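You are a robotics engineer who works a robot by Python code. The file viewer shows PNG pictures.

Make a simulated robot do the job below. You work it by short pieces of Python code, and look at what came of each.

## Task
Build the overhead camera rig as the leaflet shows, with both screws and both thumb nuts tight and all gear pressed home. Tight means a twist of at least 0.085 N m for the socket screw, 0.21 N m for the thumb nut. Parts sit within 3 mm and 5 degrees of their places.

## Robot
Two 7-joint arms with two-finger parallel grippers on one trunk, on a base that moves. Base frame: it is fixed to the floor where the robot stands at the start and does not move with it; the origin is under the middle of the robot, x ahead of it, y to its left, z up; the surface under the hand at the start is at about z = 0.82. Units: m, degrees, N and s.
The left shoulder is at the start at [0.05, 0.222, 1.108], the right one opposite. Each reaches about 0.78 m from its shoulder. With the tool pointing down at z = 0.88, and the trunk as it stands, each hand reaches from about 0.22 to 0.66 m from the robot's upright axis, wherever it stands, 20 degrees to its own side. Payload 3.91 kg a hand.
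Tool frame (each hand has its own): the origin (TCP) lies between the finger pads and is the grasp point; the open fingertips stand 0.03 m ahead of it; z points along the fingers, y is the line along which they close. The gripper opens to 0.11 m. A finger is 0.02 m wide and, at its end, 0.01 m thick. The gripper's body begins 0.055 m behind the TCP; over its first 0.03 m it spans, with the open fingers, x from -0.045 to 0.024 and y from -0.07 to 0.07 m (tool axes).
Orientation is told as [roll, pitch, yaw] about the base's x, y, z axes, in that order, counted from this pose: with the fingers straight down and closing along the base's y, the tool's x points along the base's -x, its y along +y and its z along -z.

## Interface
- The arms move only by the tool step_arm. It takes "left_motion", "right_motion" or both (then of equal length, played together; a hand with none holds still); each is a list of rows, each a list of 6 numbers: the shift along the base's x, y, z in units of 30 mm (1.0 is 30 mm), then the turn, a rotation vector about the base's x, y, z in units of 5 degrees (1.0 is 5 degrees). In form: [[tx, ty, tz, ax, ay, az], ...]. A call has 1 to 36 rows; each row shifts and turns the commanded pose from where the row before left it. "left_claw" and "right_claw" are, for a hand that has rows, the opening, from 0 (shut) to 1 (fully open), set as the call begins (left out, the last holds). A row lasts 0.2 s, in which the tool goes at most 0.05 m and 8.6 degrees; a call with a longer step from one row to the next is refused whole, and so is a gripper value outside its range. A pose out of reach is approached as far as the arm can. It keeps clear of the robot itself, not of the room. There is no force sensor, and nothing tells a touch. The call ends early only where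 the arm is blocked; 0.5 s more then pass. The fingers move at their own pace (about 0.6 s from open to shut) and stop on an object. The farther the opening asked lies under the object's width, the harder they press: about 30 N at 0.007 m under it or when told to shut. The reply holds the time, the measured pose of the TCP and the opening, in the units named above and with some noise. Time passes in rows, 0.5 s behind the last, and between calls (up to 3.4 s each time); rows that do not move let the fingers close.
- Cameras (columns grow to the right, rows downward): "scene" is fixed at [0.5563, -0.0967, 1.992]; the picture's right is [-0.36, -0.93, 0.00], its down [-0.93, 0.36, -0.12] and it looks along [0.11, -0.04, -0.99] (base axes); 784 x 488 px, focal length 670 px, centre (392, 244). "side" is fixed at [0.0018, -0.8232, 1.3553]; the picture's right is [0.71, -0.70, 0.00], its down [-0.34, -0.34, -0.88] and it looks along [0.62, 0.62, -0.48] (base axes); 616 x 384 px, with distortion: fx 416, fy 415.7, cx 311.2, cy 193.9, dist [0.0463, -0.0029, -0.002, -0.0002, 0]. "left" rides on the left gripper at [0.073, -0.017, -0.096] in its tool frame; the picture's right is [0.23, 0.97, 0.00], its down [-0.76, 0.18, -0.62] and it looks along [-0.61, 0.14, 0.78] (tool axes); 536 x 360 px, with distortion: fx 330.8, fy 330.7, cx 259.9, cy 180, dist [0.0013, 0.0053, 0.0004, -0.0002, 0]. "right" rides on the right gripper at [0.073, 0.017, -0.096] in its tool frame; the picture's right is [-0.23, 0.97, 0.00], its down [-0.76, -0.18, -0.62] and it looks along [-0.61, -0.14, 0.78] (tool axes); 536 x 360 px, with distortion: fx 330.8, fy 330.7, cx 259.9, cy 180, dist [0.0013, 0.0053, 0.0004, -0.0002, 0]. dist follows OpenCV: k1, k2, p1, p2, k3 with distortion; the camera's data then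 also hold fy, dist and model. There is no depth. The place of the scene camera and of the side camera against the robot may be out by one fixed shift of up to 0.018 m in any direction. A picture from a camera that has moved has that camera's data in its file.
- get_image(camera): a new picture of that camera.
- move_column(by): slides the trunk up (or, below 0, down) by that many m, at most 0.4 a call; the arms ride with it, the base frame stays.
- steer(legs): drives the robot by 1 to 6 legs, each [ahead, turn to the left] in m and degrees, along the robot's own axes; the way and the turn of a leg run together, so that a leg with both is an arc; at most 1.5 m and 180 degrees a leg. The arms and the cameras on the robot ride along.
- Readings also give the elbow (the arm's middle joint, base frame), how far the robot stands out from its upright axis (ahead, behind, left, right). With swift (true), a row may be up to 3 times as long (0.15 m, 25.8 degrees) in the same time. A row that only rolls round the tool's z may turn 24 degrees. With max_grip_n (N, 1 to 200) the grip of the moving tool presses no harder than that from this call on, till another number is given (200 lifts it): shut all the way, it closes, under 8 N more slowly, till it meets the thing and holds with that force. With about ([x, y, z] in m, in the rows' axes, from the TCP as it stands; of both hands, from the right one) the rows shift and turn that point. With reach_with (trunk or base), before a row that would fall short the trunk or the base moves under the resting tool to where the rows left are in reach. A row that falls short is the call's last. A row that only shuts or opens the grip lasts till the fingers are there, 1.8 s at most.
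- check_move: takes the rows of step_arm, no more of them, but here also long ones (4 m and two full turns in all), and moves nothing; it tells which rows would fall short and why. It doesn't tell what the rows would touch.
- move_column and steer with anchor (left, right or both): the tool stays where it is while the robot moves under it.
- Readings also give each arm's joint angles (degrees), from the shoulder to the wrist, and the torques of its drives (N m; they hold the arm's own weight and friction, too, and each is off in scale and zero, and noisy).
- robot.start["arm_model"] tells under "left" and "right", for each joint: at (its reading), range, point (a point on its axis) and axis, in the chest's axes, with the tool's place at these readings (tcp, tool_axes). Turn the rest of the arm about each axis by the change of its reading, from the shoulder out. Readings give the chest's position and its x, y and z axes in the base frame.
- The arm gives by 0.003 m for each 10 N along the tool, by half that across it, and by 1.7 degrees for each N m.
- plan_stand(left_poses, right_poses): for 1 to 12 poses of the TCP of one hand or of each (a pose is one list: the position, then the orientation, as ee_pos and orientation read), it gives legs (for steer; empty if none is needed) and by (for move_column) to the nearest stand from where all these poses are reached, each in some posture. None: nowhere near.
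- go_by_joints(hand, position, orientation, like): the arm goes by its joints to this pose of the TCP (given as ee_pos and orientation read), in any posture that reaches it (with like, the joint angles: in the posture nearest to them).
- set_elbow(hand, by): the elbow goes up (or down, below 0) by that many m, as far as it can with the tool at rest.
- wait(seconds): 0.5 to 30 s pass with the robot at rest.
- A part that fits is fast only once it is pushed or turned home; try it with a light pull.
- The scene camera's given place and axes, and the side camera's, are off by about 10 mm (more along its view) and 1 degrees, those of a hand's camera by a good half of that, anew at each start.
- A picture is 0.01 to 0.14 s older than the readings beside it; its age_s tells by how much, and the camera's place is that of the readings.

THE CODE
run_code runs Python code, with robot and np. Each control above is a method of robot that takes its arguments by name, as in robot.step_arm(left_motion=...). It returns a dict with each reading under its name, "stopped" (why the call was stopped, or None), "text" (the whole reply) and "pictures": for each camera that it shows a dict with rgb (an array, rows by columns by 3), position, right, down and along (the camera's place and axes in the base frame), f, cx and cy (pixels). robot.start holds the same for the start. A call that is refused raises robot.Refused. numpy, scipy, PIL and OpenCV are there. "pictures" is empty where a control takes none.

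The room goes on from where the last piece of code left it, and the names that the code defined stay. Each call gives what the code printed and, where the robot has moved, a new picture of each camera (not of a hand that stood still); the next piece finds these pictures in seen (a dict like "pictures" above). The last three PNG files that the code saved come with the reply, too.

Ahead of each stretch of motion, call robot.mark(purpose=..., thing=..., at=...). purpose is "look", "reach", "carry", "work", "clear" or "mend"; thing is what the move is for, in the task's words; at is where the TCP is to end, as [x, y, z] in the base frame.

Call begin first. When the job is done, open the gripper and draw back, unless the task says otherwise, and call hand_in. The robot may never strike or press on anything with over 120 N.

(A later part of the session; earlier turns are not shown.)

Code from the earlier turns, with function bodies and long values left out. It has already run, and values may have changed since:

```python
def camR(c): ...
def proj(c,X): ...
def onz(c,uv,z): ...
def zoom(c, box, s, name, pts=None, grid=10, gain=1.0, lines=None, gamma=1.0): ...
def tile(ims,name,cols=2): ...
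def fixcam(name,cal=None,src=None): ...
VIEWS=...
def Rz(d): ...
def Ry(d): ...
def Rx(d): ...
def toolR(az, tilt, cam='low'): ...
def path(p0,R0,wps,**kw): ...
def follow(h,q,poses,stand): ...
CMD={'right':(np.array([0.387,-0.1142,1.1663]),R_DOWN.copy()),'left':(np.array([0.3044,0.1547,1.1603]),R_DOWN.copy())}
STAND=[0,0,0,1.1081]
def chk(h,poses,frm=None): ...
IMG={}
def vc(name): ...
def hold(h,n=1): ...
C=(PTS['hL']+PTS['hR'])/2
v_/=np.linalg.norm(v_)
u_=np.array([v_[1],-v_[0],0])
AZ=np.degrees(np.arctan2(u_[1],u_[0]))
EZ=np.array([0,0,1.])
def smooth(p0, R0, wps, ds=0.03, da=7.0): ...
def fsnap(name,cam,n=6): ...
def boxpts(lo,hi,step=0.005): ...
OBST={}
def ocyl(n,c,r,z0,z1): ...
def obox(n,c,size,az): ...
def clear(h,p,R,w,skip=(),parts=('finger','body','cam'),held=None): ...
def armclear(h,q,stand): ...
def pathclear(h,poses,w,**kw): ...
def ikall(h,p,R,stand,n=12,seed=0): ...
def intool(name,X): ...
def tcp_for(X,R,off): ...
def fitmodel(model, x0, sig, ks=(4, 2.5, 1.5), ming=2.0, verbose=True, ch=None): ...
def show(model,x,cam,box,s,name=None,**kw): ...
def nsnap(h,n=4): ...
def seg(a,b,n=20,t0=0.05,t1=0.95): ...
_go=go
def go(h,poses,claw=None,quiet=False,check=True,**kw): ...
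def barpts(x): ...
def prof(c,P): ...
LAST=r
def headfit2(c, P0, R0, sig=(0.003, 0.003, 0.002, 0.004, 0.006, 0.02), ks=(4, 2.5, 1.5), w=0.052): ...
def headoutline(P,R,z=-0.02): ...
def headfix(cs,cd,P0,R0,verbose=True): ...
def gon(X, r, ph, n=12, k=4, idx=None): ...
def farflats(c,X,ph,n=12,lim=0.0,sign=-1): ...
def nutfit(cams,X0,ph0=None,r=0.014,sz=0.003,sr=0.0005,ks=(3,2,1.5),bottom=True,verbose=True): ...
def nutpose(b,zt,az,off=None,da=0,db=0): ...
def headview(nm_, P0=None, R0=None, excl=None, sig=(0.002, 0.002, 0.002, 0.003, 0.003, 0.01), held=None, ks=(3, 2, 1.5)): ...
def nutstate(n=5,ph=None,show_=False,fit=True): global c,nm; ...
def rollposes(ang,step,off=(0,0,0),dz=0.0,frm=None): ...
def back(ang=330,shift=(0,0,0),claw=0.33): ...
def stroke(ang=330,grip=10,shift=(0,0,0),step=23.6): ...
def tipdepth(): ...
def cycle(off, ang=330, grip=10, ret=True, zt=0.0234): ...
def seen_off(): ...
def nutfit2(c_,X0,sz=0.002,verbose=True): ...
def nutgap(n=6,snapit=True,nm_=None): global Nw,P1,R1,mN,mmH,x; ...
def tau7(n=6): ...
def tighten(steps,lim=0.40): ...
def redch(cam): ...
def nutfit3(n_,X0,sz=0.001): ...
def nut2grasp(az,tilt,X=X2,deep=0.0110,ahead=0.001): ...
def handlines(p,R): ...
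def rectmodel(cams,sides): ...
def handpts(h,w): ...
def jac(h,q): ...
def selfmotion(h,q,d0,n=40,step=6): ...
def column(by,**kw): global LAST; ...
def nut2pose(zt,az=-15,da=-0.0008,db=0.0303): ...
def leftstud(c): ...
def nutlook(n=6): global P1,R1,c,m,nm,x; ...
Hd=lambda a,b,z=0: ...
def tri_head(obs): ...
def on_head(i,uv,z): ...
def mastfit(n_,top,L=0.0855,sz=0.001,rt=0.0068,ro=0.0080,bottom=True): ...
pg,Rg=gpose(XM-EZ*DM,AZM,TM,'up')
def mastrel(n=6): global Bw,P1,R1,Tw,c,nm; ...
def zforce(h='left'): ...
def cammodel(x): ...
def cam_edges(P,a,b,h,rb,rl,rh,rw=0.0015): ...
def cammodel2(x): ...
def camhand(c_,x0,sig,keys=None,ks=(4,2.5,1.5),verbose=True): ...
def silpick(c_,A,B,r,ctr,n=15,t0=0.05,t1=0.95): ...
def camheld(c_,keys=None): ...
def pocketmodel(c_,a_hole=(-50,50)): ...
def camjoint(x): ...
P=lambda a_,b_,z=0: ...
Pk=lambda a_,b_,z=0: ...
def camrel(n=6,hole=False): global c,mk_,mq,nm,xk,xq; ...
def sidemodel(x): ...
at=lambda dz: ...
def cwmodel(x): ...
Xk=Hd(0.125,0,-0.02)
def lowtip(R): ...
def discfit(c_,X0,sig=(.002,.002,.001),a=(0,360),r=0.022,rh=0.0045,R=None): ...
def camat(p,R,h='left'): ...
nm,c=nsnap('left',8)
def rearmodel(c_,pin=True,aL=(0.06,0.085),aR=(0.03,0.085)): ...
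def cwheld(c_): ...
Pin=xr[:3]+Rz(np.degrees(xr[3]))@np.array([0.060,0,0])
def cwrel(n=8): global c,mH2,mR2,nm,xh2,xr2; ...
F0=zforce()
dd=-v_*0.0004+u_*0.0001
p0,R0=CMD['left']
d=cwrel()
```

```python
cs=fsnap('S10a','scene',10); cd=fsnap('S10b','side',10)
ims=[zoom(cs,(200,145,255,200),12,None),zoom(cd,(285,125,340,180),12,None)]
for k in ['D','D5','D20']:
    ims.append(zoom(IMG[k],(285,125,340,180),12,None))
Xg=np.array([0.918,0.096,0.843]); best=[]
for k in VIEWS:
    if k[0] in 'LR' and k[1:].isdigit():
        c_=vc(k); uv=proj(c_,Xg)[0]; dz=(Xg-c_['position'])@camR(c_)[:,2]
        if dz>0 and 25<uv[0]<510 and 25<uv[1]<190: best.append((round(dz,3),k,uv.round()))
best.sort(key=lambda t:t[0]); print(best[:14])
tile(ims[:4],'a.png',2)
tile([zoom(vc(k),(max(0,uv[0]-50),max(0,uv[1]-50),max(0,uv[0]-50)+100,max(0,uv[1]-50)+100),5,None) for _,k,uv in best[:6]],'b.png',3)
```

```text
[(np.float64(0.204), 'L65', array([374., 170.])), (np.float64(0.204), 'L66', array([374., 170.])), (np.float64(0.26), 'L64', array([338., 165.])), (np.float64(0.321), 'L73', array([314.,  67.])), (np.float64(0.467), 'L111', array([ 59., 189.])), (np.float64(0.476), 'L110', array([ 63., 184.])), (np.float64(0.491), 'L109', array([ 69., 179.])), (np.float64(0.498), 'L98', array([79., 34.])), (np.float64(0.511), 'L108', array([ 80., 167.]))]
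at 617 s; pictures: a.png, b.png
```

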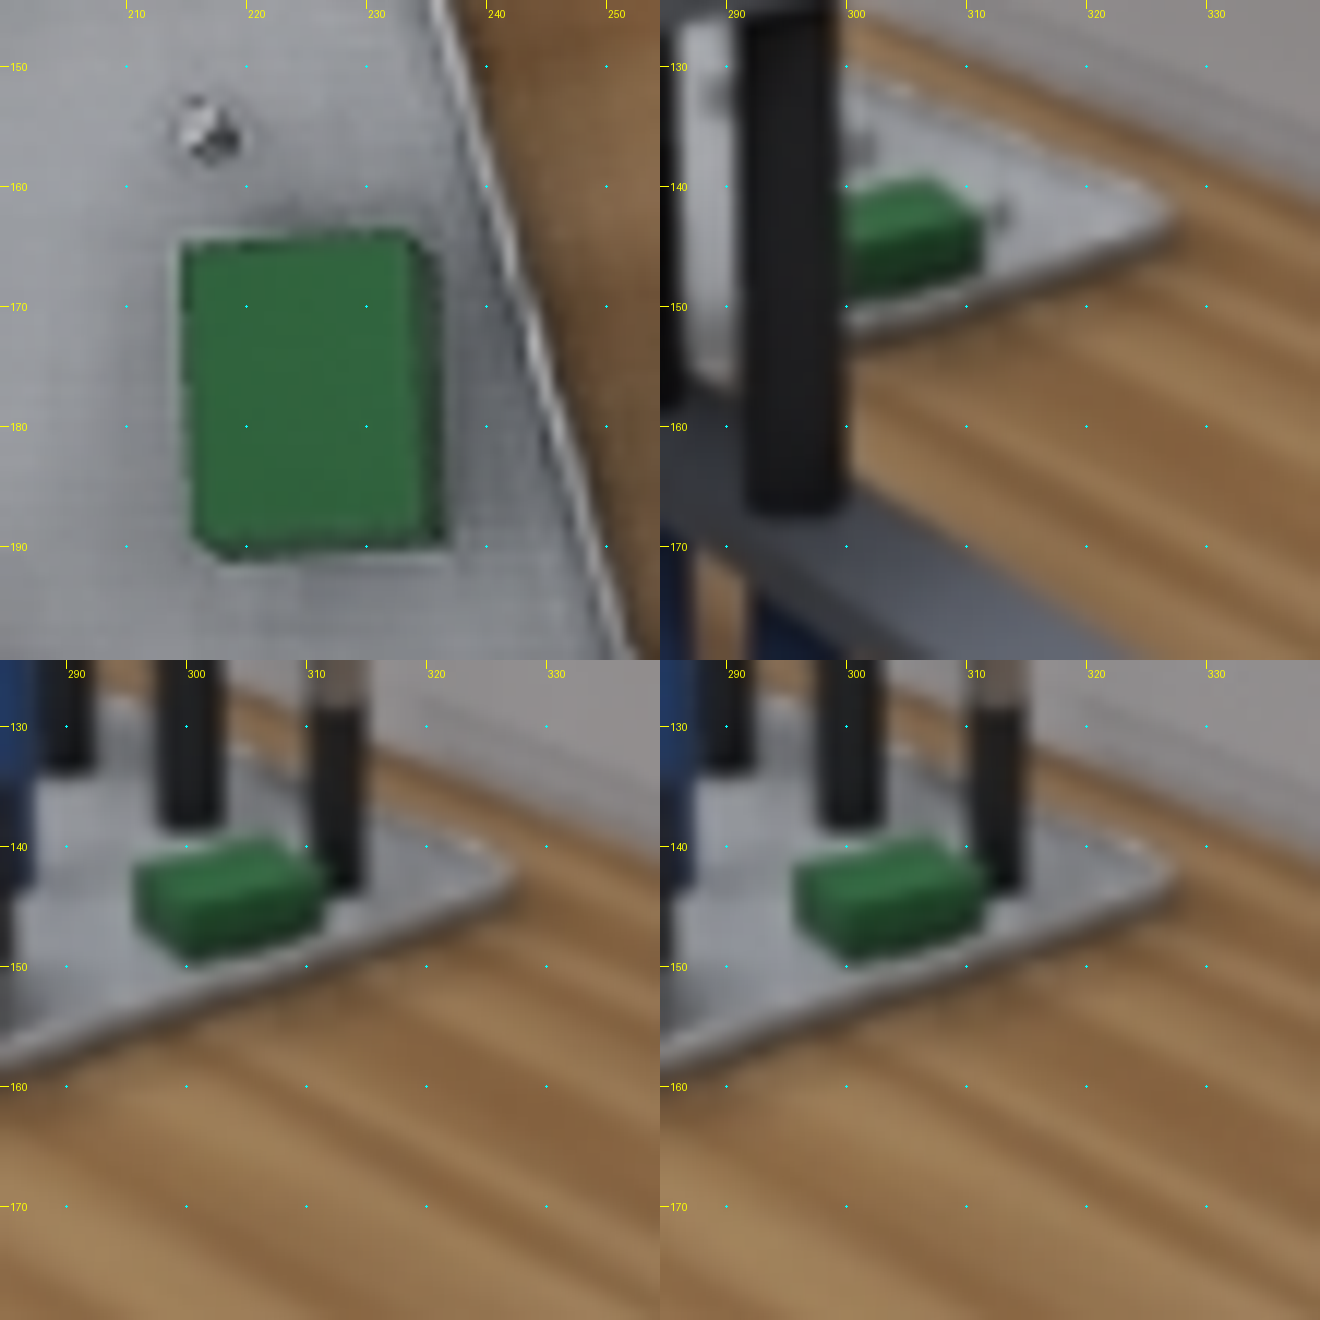

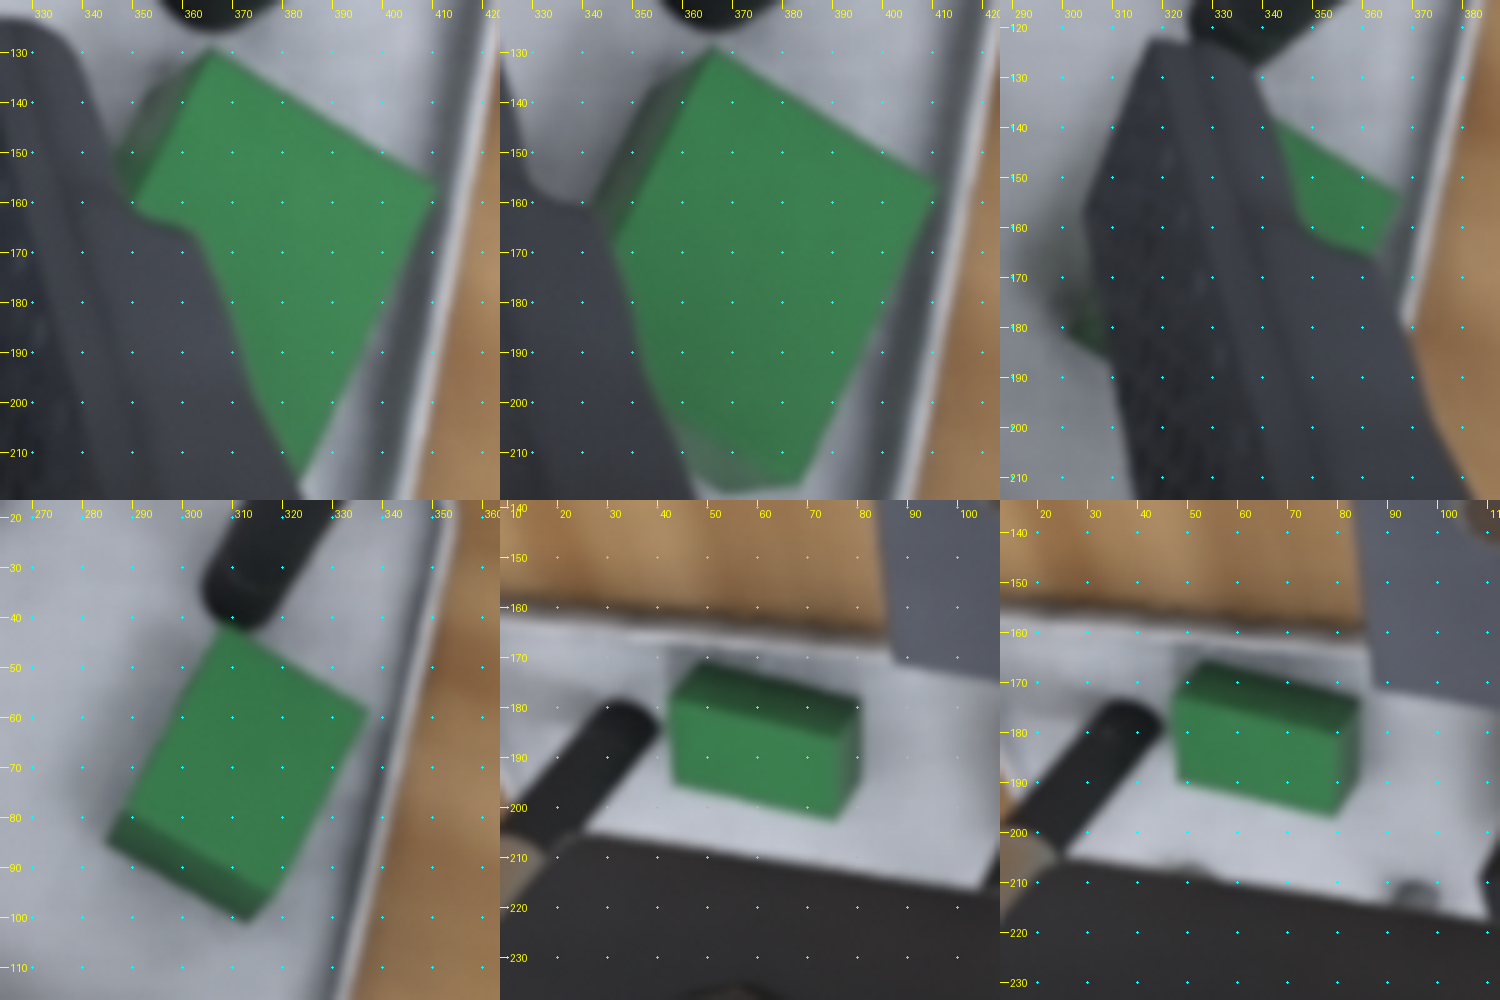

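```python
def boxedges(c_,P,a,b,z0,z1,n=12,inner=True):
    # visible edges of a box given P(a,b,z)
    cen=P(0,0,(z0+z1)/2); ax=[P(1,0,0)-P(0,0,0),P(0,1,0)-P(0,0,0),P(0,0,1)-P(0,0,0)]; hs=[a,b,(z1-z0)/2]; d=c_['position']-cen
    vis=lambda i,s:s*(d@ax[i])>hs[i]; E={}
    for k in range(3):
        i,j=[m for m in range(3) if m!=k]
        for si in(1,-1):
            for sj in(1,-1):
                nv=int(vis(i,si))+int(vis(j,sj))
                if nv==1 or (nv==2 and inner):
                    o=cen+ax[i]*hs[i]*si+ax[j]*hs[j]*sj; E[(k,si,sj)]=seg(o-ax[k]*hs[k],o+ax[k]*hs[k],n,0.12,0.88)
    return E
cD=fixcam('side',src=IMG['D5']); c66=vc('L66'); c73=vc('L73')
def greenmodel(x):
    out=[]
    for c_,dd,ok in((cs,np.zeros(3),lambda uv:True),(cD,np.zeros(3),lambda uv:uv[:,0].max()<309),(c66,x[7:10],lambda uv:uv[:,0].min()>360 and uv[:,1].max()<215),(c73,x[10:13],lambda uv:True)):
        y=x.copy(); y[:3]+=dd; y0=np.array(xg0); 
        K=[k for k,e in boxedges(c_,barpts(y0),y0[4],y0[5],-y0[6],0,inner=False).items() if ok(proj(c_,e))]
        E=boxedges(c_,barpts(y),x[4],x[5],-x[6],0); out+=[(c_,E[k],0) for k in K if k in E]
    return out
xg0=[0.918,0.096,0.842,np.radians(-18.5),0.022,0.017,0.018]+[0]*6
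xg=fitmodel(greenmodel,xg0,[.003,.003,.002,.05,.002,.002,.002]+[.001]*6,ks=(4,2.5,1.5),ming=1.5); print(np.round(xg*1000,1),np.degrees(xg[3]))
tile([show(greenmodel,xg,cs,(200,145,255,200),8),show(greenmodel,xg,cD,(285,125,340,180),8),show(greenmodel,xg,c66,(330,120,440,230),4),show(greenmodel,xg,c73,(260,15,370,125),4)],'a.png',2)
for z in(0.829,0.832): print([np.round((onz(c66,uv,z)-xg[:3])@Rz(np.degrees(xg[3]))*1000,1) for uv in[(418,140),(411,180),(405,215)]],[np.round((onz(cs,uv,z)-xg[:3])@Rz(np.degrees(xg[3]))*1000,1) for uv in[(241.5,165),(248.7,190)]])
```

```text
fit n 197 / 204 inl 195 med 0.08 sd [0.28 0.18 0.64 4.72 0.16 0.1  0.64 0.47 0.75 0.95 0.81 0.43 1.61]
[ 918.1   96.1  842.7 -308.3   22.    17.    18.1   -1.    -0.6    0.1   -1.2    0.3   -0.9] -17.661953878132447
[array([ 42.9, -23.9, -13.7]), array([ 14.4, -31.1, -13.7]), array([ -9.3, -37.1, -13.7])] [array([ 22. , -28. , -13.7]), array([-24.5, -38.9, -13.7])]
[array([ 41. , -22.5, -10.7]), array([ 12.9, -29.5, -10.7]), array([-10.4, -35.5, -10.7])] [array([ 21.2, -28.6, -10.7]), array([-25.2, -39.6, -10.7])]
at 617 s; pictures: a.png
```

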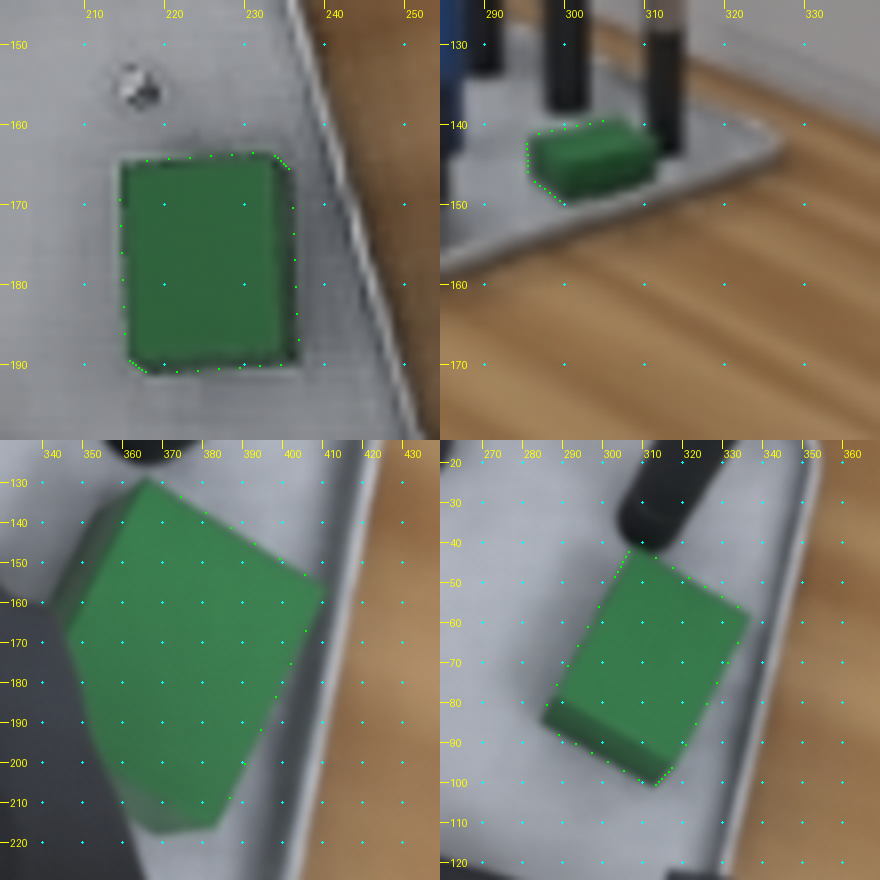

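```python
ocyl('cwOn',Pin[:2],0.022,C[2]+0.229,C[2]+0.253)
XG=np.array([0.9175,0.0960,0.8425]); AG=-17.7; q0=np.array(LAST['left_joint angles']); obox('green',XG-EZ*0.009,(0.044,0.034,0.018),AG)
for t in(8,12,15,20,25):
    R=toolR(AG,t,'up'); R2=toolR(AZ,t,'up'); zt=-lowtip(R)+0.006; off=lambda R:-R[:,2]*(zt-0.013)/np.cos(np.radians(t))
    p1=XG-EZ*0.005+off(R); p2=Xk+EZ*(0.0405+0.013)+off(R2); p0,R0=CMD['left']
    ps=smooth(p0,R0,[(p0+EZ*0.05,R0),(p0+EZ*0.03+v_*0.13+u_*0.03,R),(p1+EZ*0.07,R),(p1,R),(p1+EZ*0.1,R),(p2+EZ*0.09+v_*0.1,R2),(p2,R2)])
    Q,E=follow('left',q0,ps,STAND); i=int(np.argmin([np.linalg.norm(p-p1) for p,_ in ps]))
    print(t,'maxE %.4f'%E.max(),Q[i].round(),Q[-1].round(),clear('left',p1,R,0.043,skip=('green','trayL','table')),clear('left',p2,R2,0.043,skip=('camera',)),min(armclear('left',q,STAND) for q in Q),pathclear('left',ps[2:i-2],0.05),chk('left',ps[:i+1]))
```

```text
left hand would fall short: row 11, 12, 13, 14, 15 (row 11: joint 7 at its end (1 is at the shoulder); short by 0.022 m and 0.0 degrees; no clear posture reaches the last pose from here; it does with the base 0.2 m ahead and 0.0 to the left; it does with the tool turned by [14.0, -27.0, 3.0] degrees about the base axes; with reach_with the robot looks for a place from which the rows are in reach)
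8 maxE 0.0584 [ -65.  114.   39.   44.  113.  -66. -171.] [ -18.  135.   47.  101.  128.  -97. -102.] (0.0308, 'body', 'lamp2') (0.0411, 'finger', 'pocket') (0.0033, 'fore', 'shelf') ((-0.0009, 'body', 'shelf'), 6) False
left hand would fall short: row 11, 12, 13, 14, 15 (row 11: joint 7 at its end (1 is at the shoulder); short by 0.007 m and 0.0 degrees; no clear posture reaches the last pose from here; it does with the base 0.2 m ahead and 0.0 to the left; it does with the tool turned by [13.0, -27.0, 4.0] degrees about the base axes; with reach_with the robot looks for a place from which the rows are in reach)
12 maxE 0.0482 [ -65.  113.   39.   46.  112.  -62. -171.] [ -16.  135.   47.  104.  126.  -96. -100.] (0.0249, 'body', 'lamp2') (0.0411, 'finger', 'pocket') (0.0137, 'fore', 'shelf') ((0.0033, 'body', 'shelf'), 6) False
left hand would fall short: row 12, 13, 14, 15 (row 12: joint 7 at its end (1 is at the shoulder); short by 0.02 m and 0.0 degrees; no clear posture reaches the last pose from here; it does with the base 0.1 m ahead and 0.0 to the left; it does with the tool turned by [13.0, -26.0, 5.0] degrees about the base axes; with reach_with the robot looks for a place from which the rows are in reach)
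15 maxE 0.0406 [ -65.  112.   40.   47.  110.  -60. -171.] [-15. 135.  46. 106. 124. -95. -99.] (0.0204, 'body', 'lamp2') (0.0411, 'finger', 'pocket') (0.0209, 'fore', 'shelf') ((0.0146, 'body', 'shelf'), 6) False
left hand would fall short: row 13, 14, 15 (row 13: joint 7 at its end (1 is at the shoulder); short by 0.021 m and 0.0 degrees; another posture of the arm reaches the last pose; with reach_with the robot looks for a place from which the rows are in reach)
20 maxE 0.0285 [ -65.  110.   41.   48.  108.  -56. -171.] [-13. 136.  46. 109. 121. -93. -96.] (0.0128, 'body', 'lamp2') (0.0411, 'finger', 'pocket') (0.0359, 'fore', 'shelf') ((0.0244, 'finger', 'headpin'), 0) False
left hand would fall short: row 14, 15 (row 14: joint 7 at its end (1 is at the shoulder); short by 0.019 m and 0.0 degrees; another posture of the arm reaches the last pose; with reach_with the robot looks for a place from which the rows are in reach)
25 maxE 0.0169 [ -65.  107.   43.   51.  106.  -51. -171.] [-11. 136.  46. 113. 117. -92. -94.] (0.0051, 'body', 'lamp2') (0.0411, 'finger', 'pocket') (0.0528, 'fore', 'shelf') ((0.0244, 'finger', 'headpin'), 0) False
at 617 s; pictures: scene, side
```

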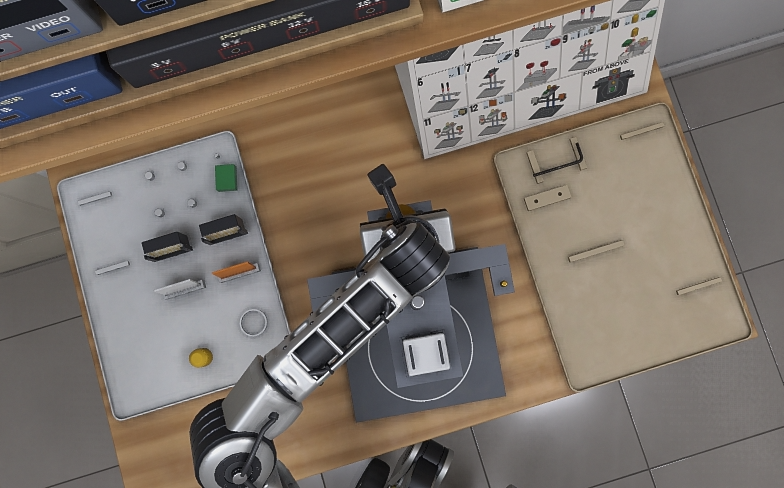

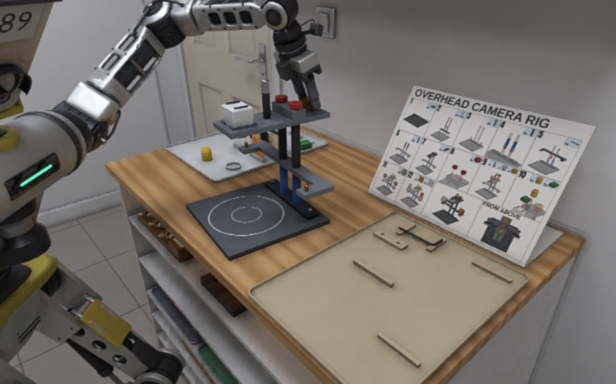

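```python
for cfg in('up','low'):
  for t in(12,17,22):
    R=toolR(AG,t,cfg); R2=toolR(AZ,t,cfg); zt=-lowtip(R)+0.006; off=lambda R:-R[:,2]*(zt-0.013)/np.cos(np.radians(t))
    p1=XG-EZ*0.005+off(R); p2=Xk+EZ*(0.0405+0.013)+off(R2)
    print(cfg,t,clear('left',p1,R,0.043,skip=('green','trayL','table')),clear('left',p2,R2,0.043,skip=('camera',)))
    S=ikall('left',p1,R,STAND,n=16); seenq=[]
    for q in S:
        if all(np.abs(q-s).max()>25 for s in seenq): seenq.append(q); print('   ',q.round(),armclear('left',q,STAND))
```

```text
up 12 (0.0249, 'body', 'lamp2') (0.0411, 'finger', 'pocket')
up 17 (0.0174, 'body', 'lamp2') (0.0411, 'finger', 'pocket')
up 22 (0.0097, 'body', 'lamp2') (0.0411, 'finger', 'pocket')
    [  63.   63.  -33.   34. -122.   75.   -5.] (0.0873, 'fore', 'orange')
    [ 74.  37.  63.  34. -41. -80. 147.] (0.0172, 'elbow', 'barAL')
    [ 97.  37. 114.  34.  77.  62. -39.] (0.0577, 'elbow', 'headplate')
low 12 (0.0376, 'cam', 'lamp2') (0.0411, 'finger', 'pocket')
low 17 (0.0289, 'cam', 'lamp2') (0.0411, 'finger', 'pocket')
low 22 (0.0223, 'cam', 'lamp2') (0.0411, 'finger', 'pocket')
    [ 86.  68. -90.  34.  93. -65.  -2.] (0.1006, 'fore', 'orange')
    [  59.   58.   -9.   34. -142.   80.  171.] (0.0692, 'elbow', 'barAL')
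    [ 94.  36. 107.  34.  86.  65. 141.] (0.0524, 'elbow', 'headplate')
    [ 61.  48.  21.  34.   8. -84. -18.] (0.0356, 'elbow', 'barAL')
    [ 80.  36.  76.  34. -56. -76. -36.] (0.0264, 'elbow', 'studL')
    [ 62.  62. -27.  34.  53. -77.  -5.] (0.0857, 'fore', 'orange')
at 617 s; pictures: none, as the robot has not moved
```

```python
def Rroll(az,t,roll): return toolR(az,t,'up')@Rz(-roll)   # roll>0: counter-clockwise seen from above
for t in(24,27,30):
    R=toolR(AG,t,'low'); R2=toolR(AZ,t,'low'); zt=-lowtip(R)+0.006; off=lambda R:-R[:,2]*(zt-0.013)/np.cos(np.radians(t))
    p1=XG-EZ*0.005+off(R); p2=Xk+EZ*(0.0405+0.013)+off(R2); p0,R0=CMD['left']
    ps=smooth(p0,R0,[(p0+EZ*0.045,R0),(p0+EZ*0.06+v_*0.10,Rroll(-12,21,25)),(np.array([0.74,0.08,1.10]),Rroll(-14,23,90)),(np.array([0.82,0.10,1.01]),Rroll(-16,t,150)),(p1+EZ*0.07-R[:,2]*0.01,R),(p1,R),(p1+EZ*0.1,R),(p2+EZ*0.06+v_*0.13+u_*0.04,R2),(p2+EZ*0.04,R2),(p2,R2)],da=8)
    Q,E=follow('left',q0,ps,STAND); i=int(np.argmin([np.linalg.norm(p-p1) for p,_ in ps]))
    print(t,i,'maxE %.4f'%E.max(),Q[i].round(),Q[-1].round(),clear('left',p1,R,0.043,skip=('green','trayL','table')),clear('left',p2,R2,0.043,skip=('camera',)),min(armclear('left',q,STAND) for q in Q),pathclear('left',ps[2:i-2],0.05),chk('left',ps[:i+1]))
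```

```text
24 25 maxE 0.0002 [-65. 115.  27.  39. 131. -51.  -4.] [-13. 135.  48. 112. 117. -93.  87.] (0.0207, 'cam', 'lamp2') (0.0411, 'finger', 'pocket') (0.0458, 'fore', 'shelf') ((0.0336, 'finger', 'headpin'), 0) True
27 25 maxE 0.0002 [-60. 113.  24.  46. 127. -46.  -1.] [-12. 135.  48. 114. 115. -92.  88.] (0.0145, 'cam', 'orange') (0.0411, 'finger', 'pocket') (0.0556, 'fore', 'shelf') ((0.0336, 'finger', 'headpin'), 0) True
30 25 maxE 0.0002 [-55. 111.  21.  51. 122. -42.   3.] [-11. 136.  48. 116. 113. -92.  90.] (0.0061, 'cam', 'orange') (0.0411, 'finger', 'pocket') (0.0659, 'fore', 'shelf') ((0.0336, 'finger', 'headpin'), 0) True
at 617 s; pictures: scene, side
```

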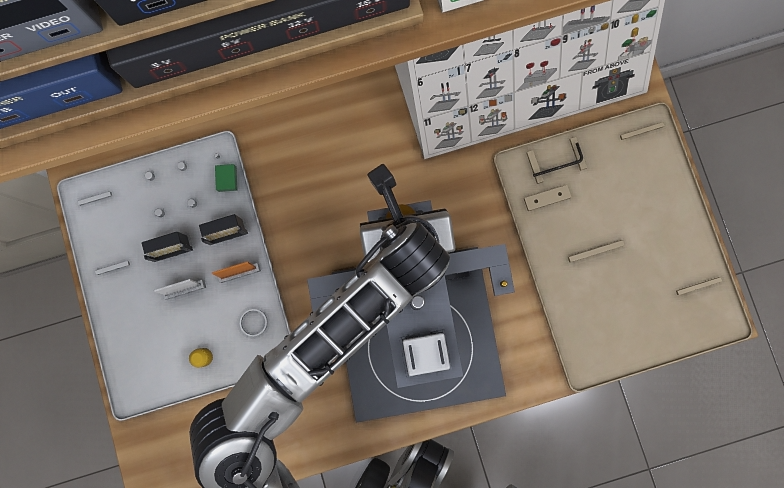

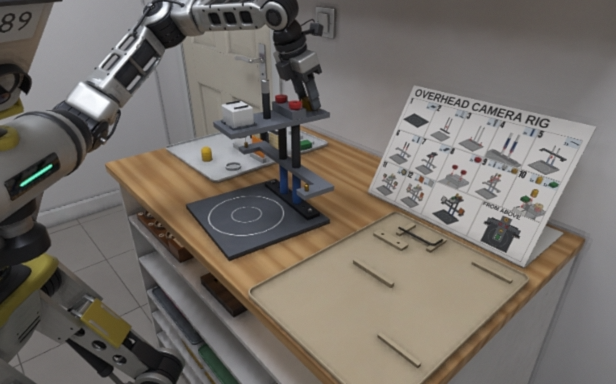

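```python
p0,R0=CMD['left']
robot.mark(purpose='work',thing='counterweight: seat on plate',at=list(p0-EZ*0.002))
_go('left',[(p0-EZ*0.003,R0),(p0-EZ*0.005,R0),(p0-EZ*0.0025,R0)],None,True)
t=25; RG=toolR(AG,t,'low'); zt=-lowtip(RG)+0.006; offG=-RG[:,2]*(zt-0.013)/np.cos(np.radians(t)); pG=XG-EZ*0.005+offG; p0,R0=CMD['left']
ps=smooth(p0,R0,[(p0+EZ*0.022,R0),(p0+EZ*0.045,R0),(p0+EZ*0.055+v_*0.10,Rroll(-12,21,25)),(np.array([0.74,0.08,1.10]),Rroll(-14,23,90)),(np.array([0.82,0.10,1.01]),Rroll(-16,t,150)),(pG+EZ*0.06-RG[:,2]*0.01,RG)],da=8)
print(len(ps),pathclear('left',ps[2:],0.054),chk('left',ps+[(pG,RG)]))
robot.mark(purpose='clear',thing='counterweight',at=list(ps[1][0]))
go('left',[(p0,R0)]*3+ps[:2],claw=0.5,quiet=True,check=False)
robot.mark(purpose='reach',thing='green block',at=list(pG))
go('left',ps[2:])
nm,c=nsnap('left',6); N1=nm; c1g=c
zoom(c,(100,0,460,240),3,'a.png',grid=20,pts=proj(c,[barpts(xg)(a*0.022,b*0.017) for a in(1,-1) for b in(1,-1)]))
```

```text
24 ((0.0281, 'finger', 'headpin'), 0) True
t=623.8 left cmd [0.9026 0.1007 0.931 ] meas-cmd [0.5 0.2 0.4] [-0.26  0.08  0.07] fk-cmd [ 0.7 -0.   0.9] [-0.14  0.17  0.07] open 0.0551
   q [-51.7 113.6  28.   42.3 119.4 -59.2  -0.5] tau [8.89, 7.56, 3.67, -3.38, -0.19, 0.52, 0.03] chest z 1.0589 stopped: None
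L179 cam-cmd [-1.   1.  -0.4] [-0.14  0.16  0.04]
at 624 s; pictures: scene, left, side, a.png
```

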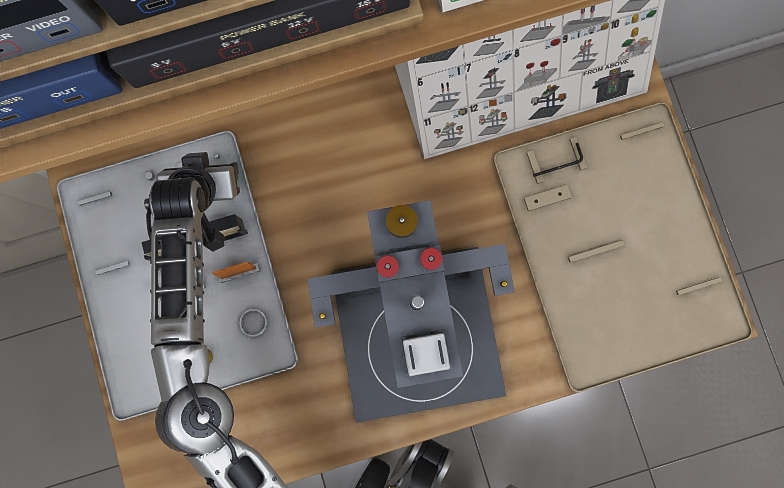

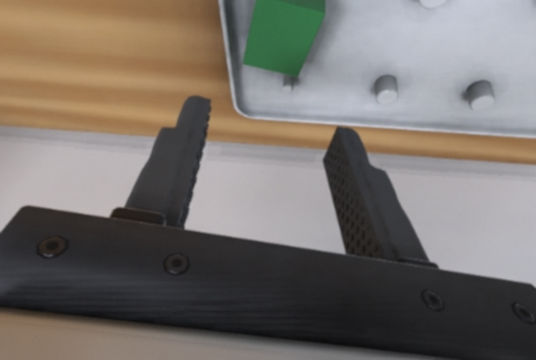

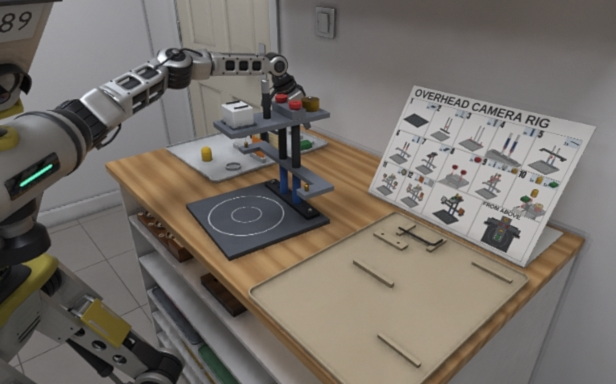

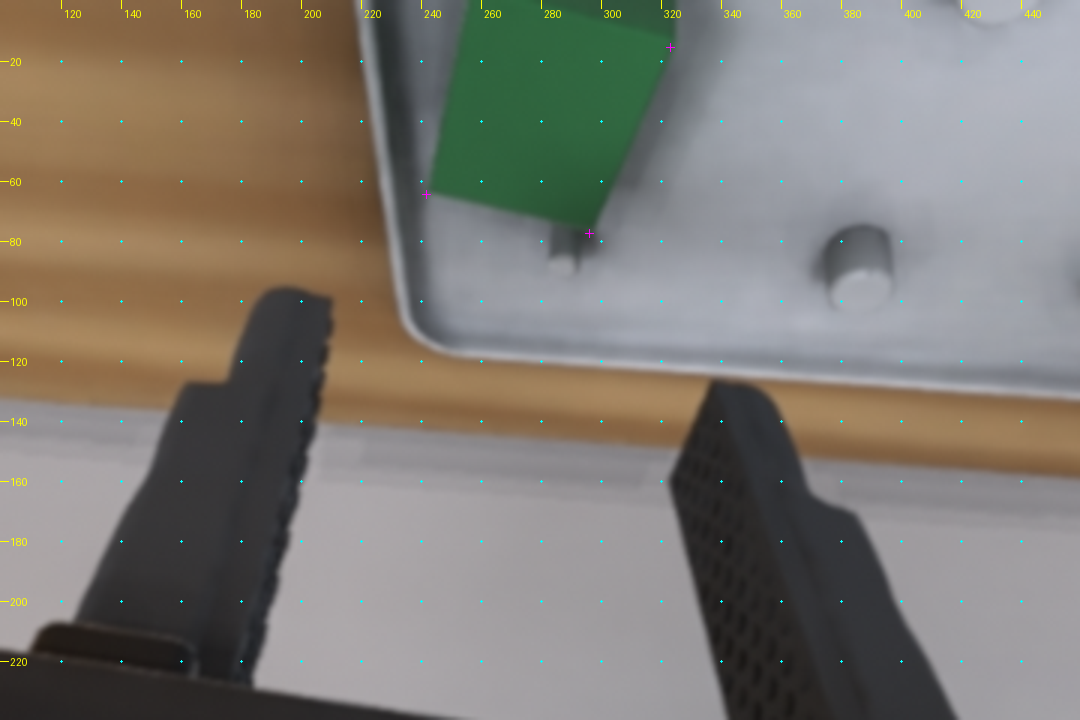

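```python
def boxfit(c_,x0,dims,sig,ok=lambda k,uv:True,ks=(4,2.5,1.5),inner=True,verbose=True):
    # x: top centre, az, pitch, roll
    a,b,h=dims
    def PP(x):
        R=Rz(np.degrees(x[3]))@Ry(np.degrees(x[4]))@Rx(np.degrees(x[5])); return lambda a_,b_,z=0:x[:3]+R@np.array([a_,b_,z])
    x0=np.array(x0,float); K=[]
    for k,e in boxedges(c_,PP(x0),a,b,-h,0,inner=inner).items():
        uv=proj(c_,e)
        if uv.min()>4 and ok(k,uv): K.append(k)
    m=lambda x:[(c_,e,0) for k,e in boxedges(c_,PP(x),a,b,-h,0).items() if k in K]
    return fitmodel(m,x0,sig,ks=ks,ming=1.5,verbose=verbose),m
GD=(0.022,0.017,0.018)
xg1,mg=boxfit(c1g,[*XG,np.radians(AG),0,0],GD,[.002,.002,.0007,.02,1e-4,1e-4]); print(np.round(xg1*1000,1),np.degrees(xg1[3]))
e=VIEWS[N1]['p']-CMD['left'][0]; print(e)
pG=np.r_[xg1[:2],0.8425]-EZ*0.005+offG-e*[0.5,0.7,0.5]; RG=toolR(0.5*(AG+np.degrees(xg1[3])),25,'low')
ps=path(*CMD['left'],[(pG+EZ*0.022,RG),(pG+EZ*0.008,RG),(pG,RG)],ds=0.016); print(pathclear('left',ps,0.042,skip=('table',)),chk('left',ps))
go('left',ps,claw=0.385)
nm,c=nsnap('left',6); N2=nm; c2g=c
xg2,mg=boxfit(c2g,xg1,GD,[.002,.002,.0007,.02,1e-4,1e-4]); print(np.round(xg2*1000,1),np.degrees(xg2[3]),intool(N2,xg2[:3]))
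show(mg,xg2,c2g,(160,20,400,220),4,'a.png')
```

```text
fit n 48 / 48 inl 47 med 0.16 sd [0.58 0.13 0.57 4.26 0.1  0.1 ]
[ 915.3   97.1  844.9 -301.     0.     0. ] -17.246529789547036
[0.0001 0.0004 0.0003]
((0.0038, 'finger', 'green'), 3) True
t=625.2 left cmd [0.9044 0.1003 0.8617] meas-cmd [-0.5  1.3  0.8] [-0.09  0.03 -0.07] fk-cmd [-0.   1.5  0.8] [-0.08  0.18 -0.15] open 0.0421
   q [-63.8 112.6  30.6  42.5 124.2 -50.3  -1.7] tau [8.71, 5.97, 3.74, -3.99, -0.03, 0.49, -0.06] chest z 1.0588 stopped: None
L180 cam-cmd [-0.9  2.5  1.5] [-0.18  0.22 -0.16]
fit n 46 / 108 inl 41 med 0.13 sd [0.51 0.11 0.26 4.34 0.1  0.1 ]
[ 917.1   97.2  843.5 -299.     0.     0. ] -17.132365508363907 [-0.0046 -0.0006  0.0234]
at 625 s; pictures: scene, left, side, a.png
```

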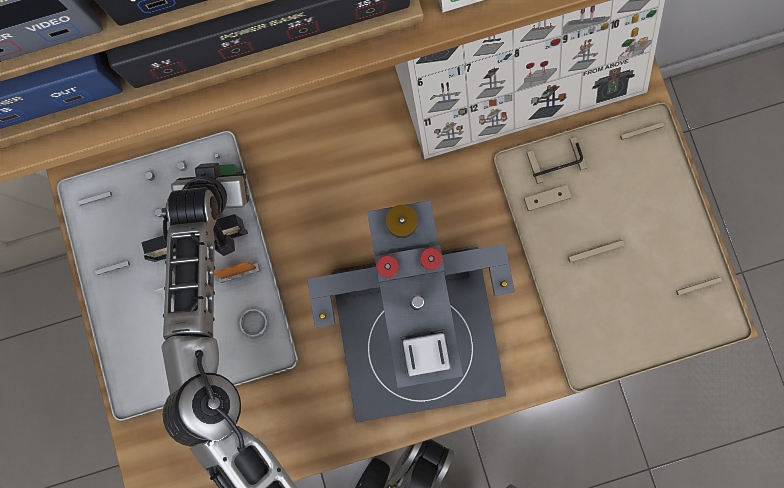

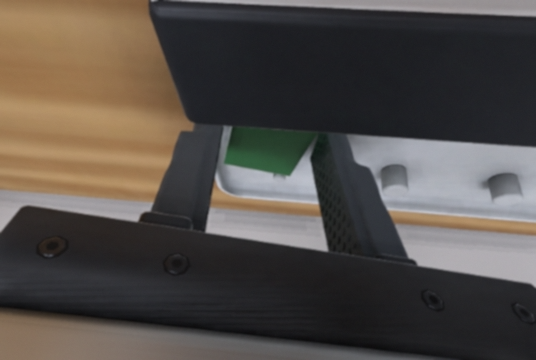

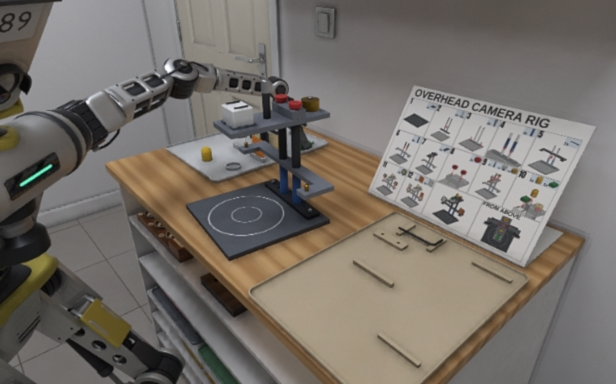

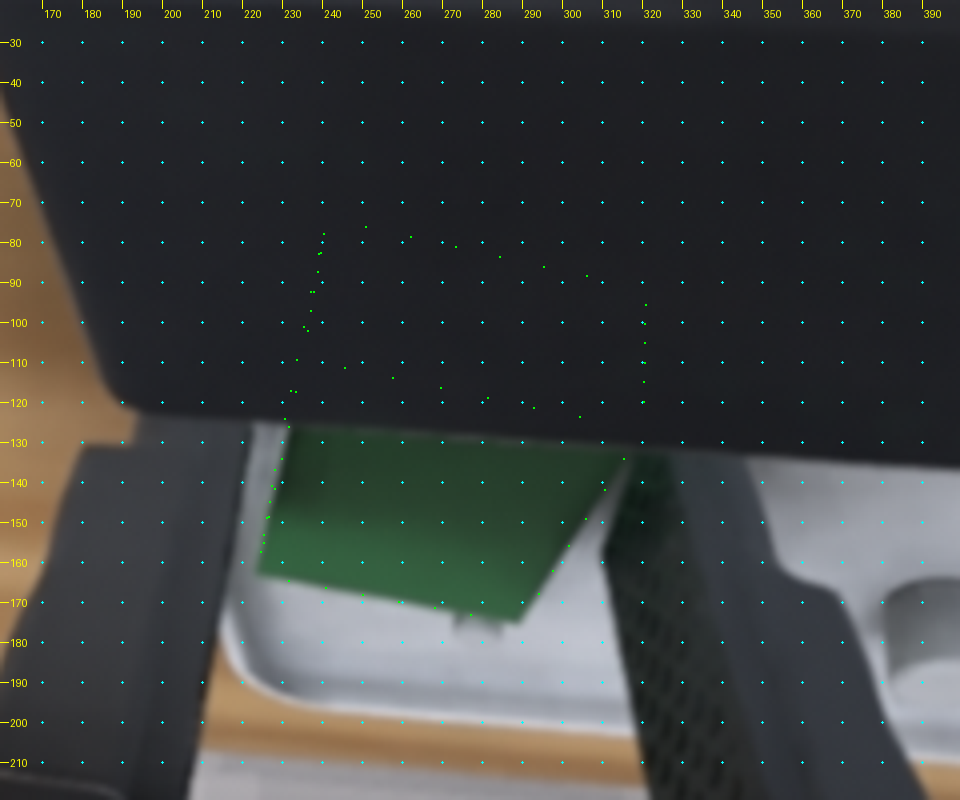

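```python
go('left',hold('left'),claw=0.0)
nm,c=nsnap('left',6); N3=nm
xg3,mg=boxfit(c,xg2,GD,[.002,.002,.0005,.02,1e-4,1e-4]); Gt=intool(N3,xg3[:3]); print(np.round(xg3*1000,1),np.degrees(xg3[3]),Gt)
del OBST['green']
Rg=VIEWS[N3]['R']; heldG=(boxpts([-.022,-.017,-.018],[.022,.017,0])@Rz(AG).T)@Rg+Gt
RG2=toolR(-11.6,25,'low'); CamTop=Xk+EZ*0.0405
pH=tcp_for(CamTop+EZ*(0.018+0.012),RG2,Gt); p0,R0=CMD['left']
ps=smooth(p0,R0,[(p0+EZ*0.03,R0),(p0+EZ*0.08-u_*0.005,R0),(np.array([0.78,0.075,1.07]),toolR(-16,25,'low')),(pH+EZ*0.025+v_*0.11+u_*0.04,toolR(-13,25,'low')),(pH+EZ*0.012+v_*0.025,RG2),(pH,RG2)],ds=0.03)
print(len(ps),pathclear('left',ps[1:-2],0.034,held=heldG),chk('left',ps+[(pH-EZ*0.02,RG2)]))
Q,E=follow('left',np.array(LAST['left_joint angles']),ps,STAND); print(Q[-1].round(),E.max(),min(armclear('left',q,STAND) for q in Q))
```

```text
t=625.7 left cmd [0.9044 0.1003 0.8617] meas-cmd [-0.5  1.1  0.7] [-0.09  0.03 -0.07] fk-cmd [-0.1  1.3  0.8] [-0.17  0.2  -0.12] open 0.0327
   q [-63.8 112.6  30.6  42.5 124.3 -50.3  -1.7] tau [9.18, 5.83, 3.9, -4.05, -0.13, 0.47, -0.01] chest z 1.0588 stopped: None
L181 cam-cmd [-0.9  2.3  1.4] [-0.21  0.21 -0.18]
Traceback (most recent call last):
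  File "code223", line 3, in <module>
    xg3,mg=boxfit(c,xg2,GD,[.002,.002,.0005,.02,1e-4,1e-4]); Gt=intool(N3,xg3[:3]); print(np.round(xg3*1000,1),np.degrees(xg3[3]),Gt)
           ~~~~~~^^^^^^^^^^^^^^^^^^^^^^^^^^^^^^^^^^^^^^^^^^
  File "code222", line 11, in boxfit
    return fitmodel(m,x0,sig,ks=ks,ming=1.5,verbose=verbose),m
           ~~~~~~~~^^^^^^^^^^^^^^^^^^^^^^^^^^^^^^^^^^^^^^^^^
  File "code38", line 27, in fitmodel
    s=least_squares(res,x,x_scale=sig,loss='cauchy',f_scale=1.0); x=s.x
ValueError: could not broadcast input array from shape (90,) into shape (114,)
at 626 s; pictures: scene, left, side
```

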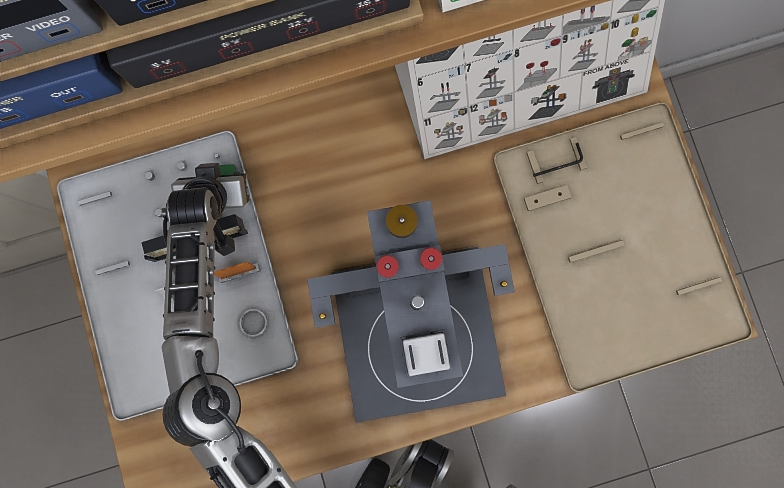

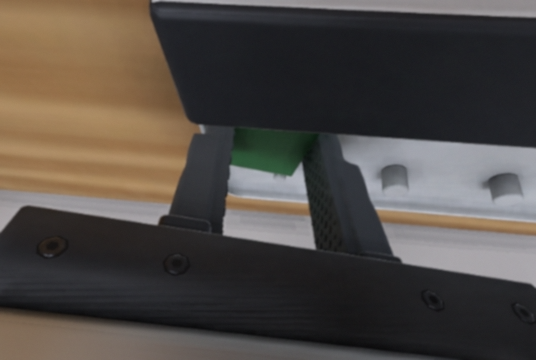

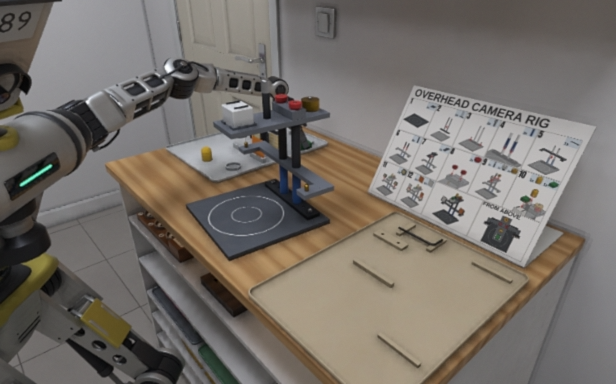

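```python
def boxedge(P,a,b,z0,z1,key,n=12,t0=0.12,t1=0.88):
    k,si,sj=key; cen=P(0,0,(z0+z1)/2); ax=[P(1,0,0)-P(0,0,0),P(0,1,0)-P(0,0,0),P(0,0,1)-P(0,0,0)]; hs=[a,b,(z1-z0)/2]; i,j=[m for m in range(3) if m!=k]
    o=cen+ax[i]*hs[i]*si+ax[j]*hs[j]*sj; return seg(o-ax[k]*hs[k],o+ax[k]*hs[k],n,t0,t1)
def PP(x):
    R=Rz(np.degrees(x[3]))@Ry(np.degrees(x[4]))@Rx(np.degrees(x[5])); return lambda a_,b_,z=0:x[:3]+R@np.array([a_,b_,z])
def boxfit(c_,x0,dims,sig,K,ks=(4,2.5,1.5),verbose=True):
    a,b,h=dims; m=lambda x:[(c_,boxedge(PP(x),a,b,-h,0,k[:3],12,*k[3:]),0) for k in K]
    return fitmodel(m,np.array(x0,float),sig,ks=ks,ming=1.5,verbose=verbose),m
Gt=np.array([-0.0046,0.0,0.0234])
del OBST['green']
Rg=VIEWS[N3]['R']; heldG=(boxpts([-.022,-.017,-.018],[.022,.017,0])@Rz(AG).T)@Rg+Gt
RG2=toolR(-11.6,25,'low'); CamTop=Xk+EZ*0.0405
pH=tcp_for(CamTop+EZ*(0.018+0.014),RG2,Gt); p0,R0=CMD['left']
ps=smooth(p0,R0,[(p0+EZ*0.03,R0),(p0+EZ*0.08-u_*0.005,R0),(np.array([0.78,0.075,1.07]),toolR(-16,25,'low')),(pH+EZ*0.025+v_*0.12+u_*0.03,toolR(-13,25,'low')),(pH+EZ*0.012+v_*0.025,RG2),(pH,RG2)],ds=0.03)
pc_=pathclear('left',ps[1:-2],0.034,held=heldG); ok=chk('left',ps+[(pH-EZ*0.02,RG2)]); print(len(ps),pc_,ok)
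Q,E=follow('left',np.array(LAST['left_joint angles']),ps,STAND); ac=min(armclear('left',q,STAND) for q in Q); print(Q[-1].round(),E.max(),ac)
assert ok and pc_[0][0]>0.01 and ac[0]>0.02
robot.mark(purpose='carry',thing='green block',at=list(pH-EZ*0.014))
go('left',[(p0+EZ*0.006,R0)]+ps)
nm,c=nsnap('left',8); N4=nm; c4g=c
V=VIEWS[N4]; Gw=V['p']+V['R']@Gt
zoom(c,(130,0,420,240),4,'a.png',grid=20,pts=proj(c,[Gw+Rz(-11.6)@[a*0.022,b*0.017,z] for a in(1,-1) for b in(1,-1) for z in(0,-0.018)]+[CamTop+Rz(-11.6)@[a*0.016,b*0.0193,0.002] for a in(1,-1) for b in(1,-1)]))
```

```text
22 ((0.0318, 'held', 'camera'), 18) True
[-10. 137.  46. 111. 119. -93.  85.] 0.00012898783844737262 (0.0835, 'fore', 'shelf')
t=630.8 left cmd [ 0.4992 -0.1113  1.1517] meas-cmd [1.  1.1 1.3] [ 0.06  0.29 -0.3 ] fk-cmd [0.7 1.5 1.5] [ 0.06  0.2  -0.42] open 0.0327
   q [ -8.3 138.3  44.1 110.  120.2 -92.   83.3] tau [6.17, 3.23, 3.63, -5.04, -0.62, 0.17, -0.07] chest z 1.0592 stopped: None
L182 cam-cmd [0.4 2.2 0.1] [ 0.07  0.32 -0.37]
at 631 s; pictures: scene, left, side, a.png
```

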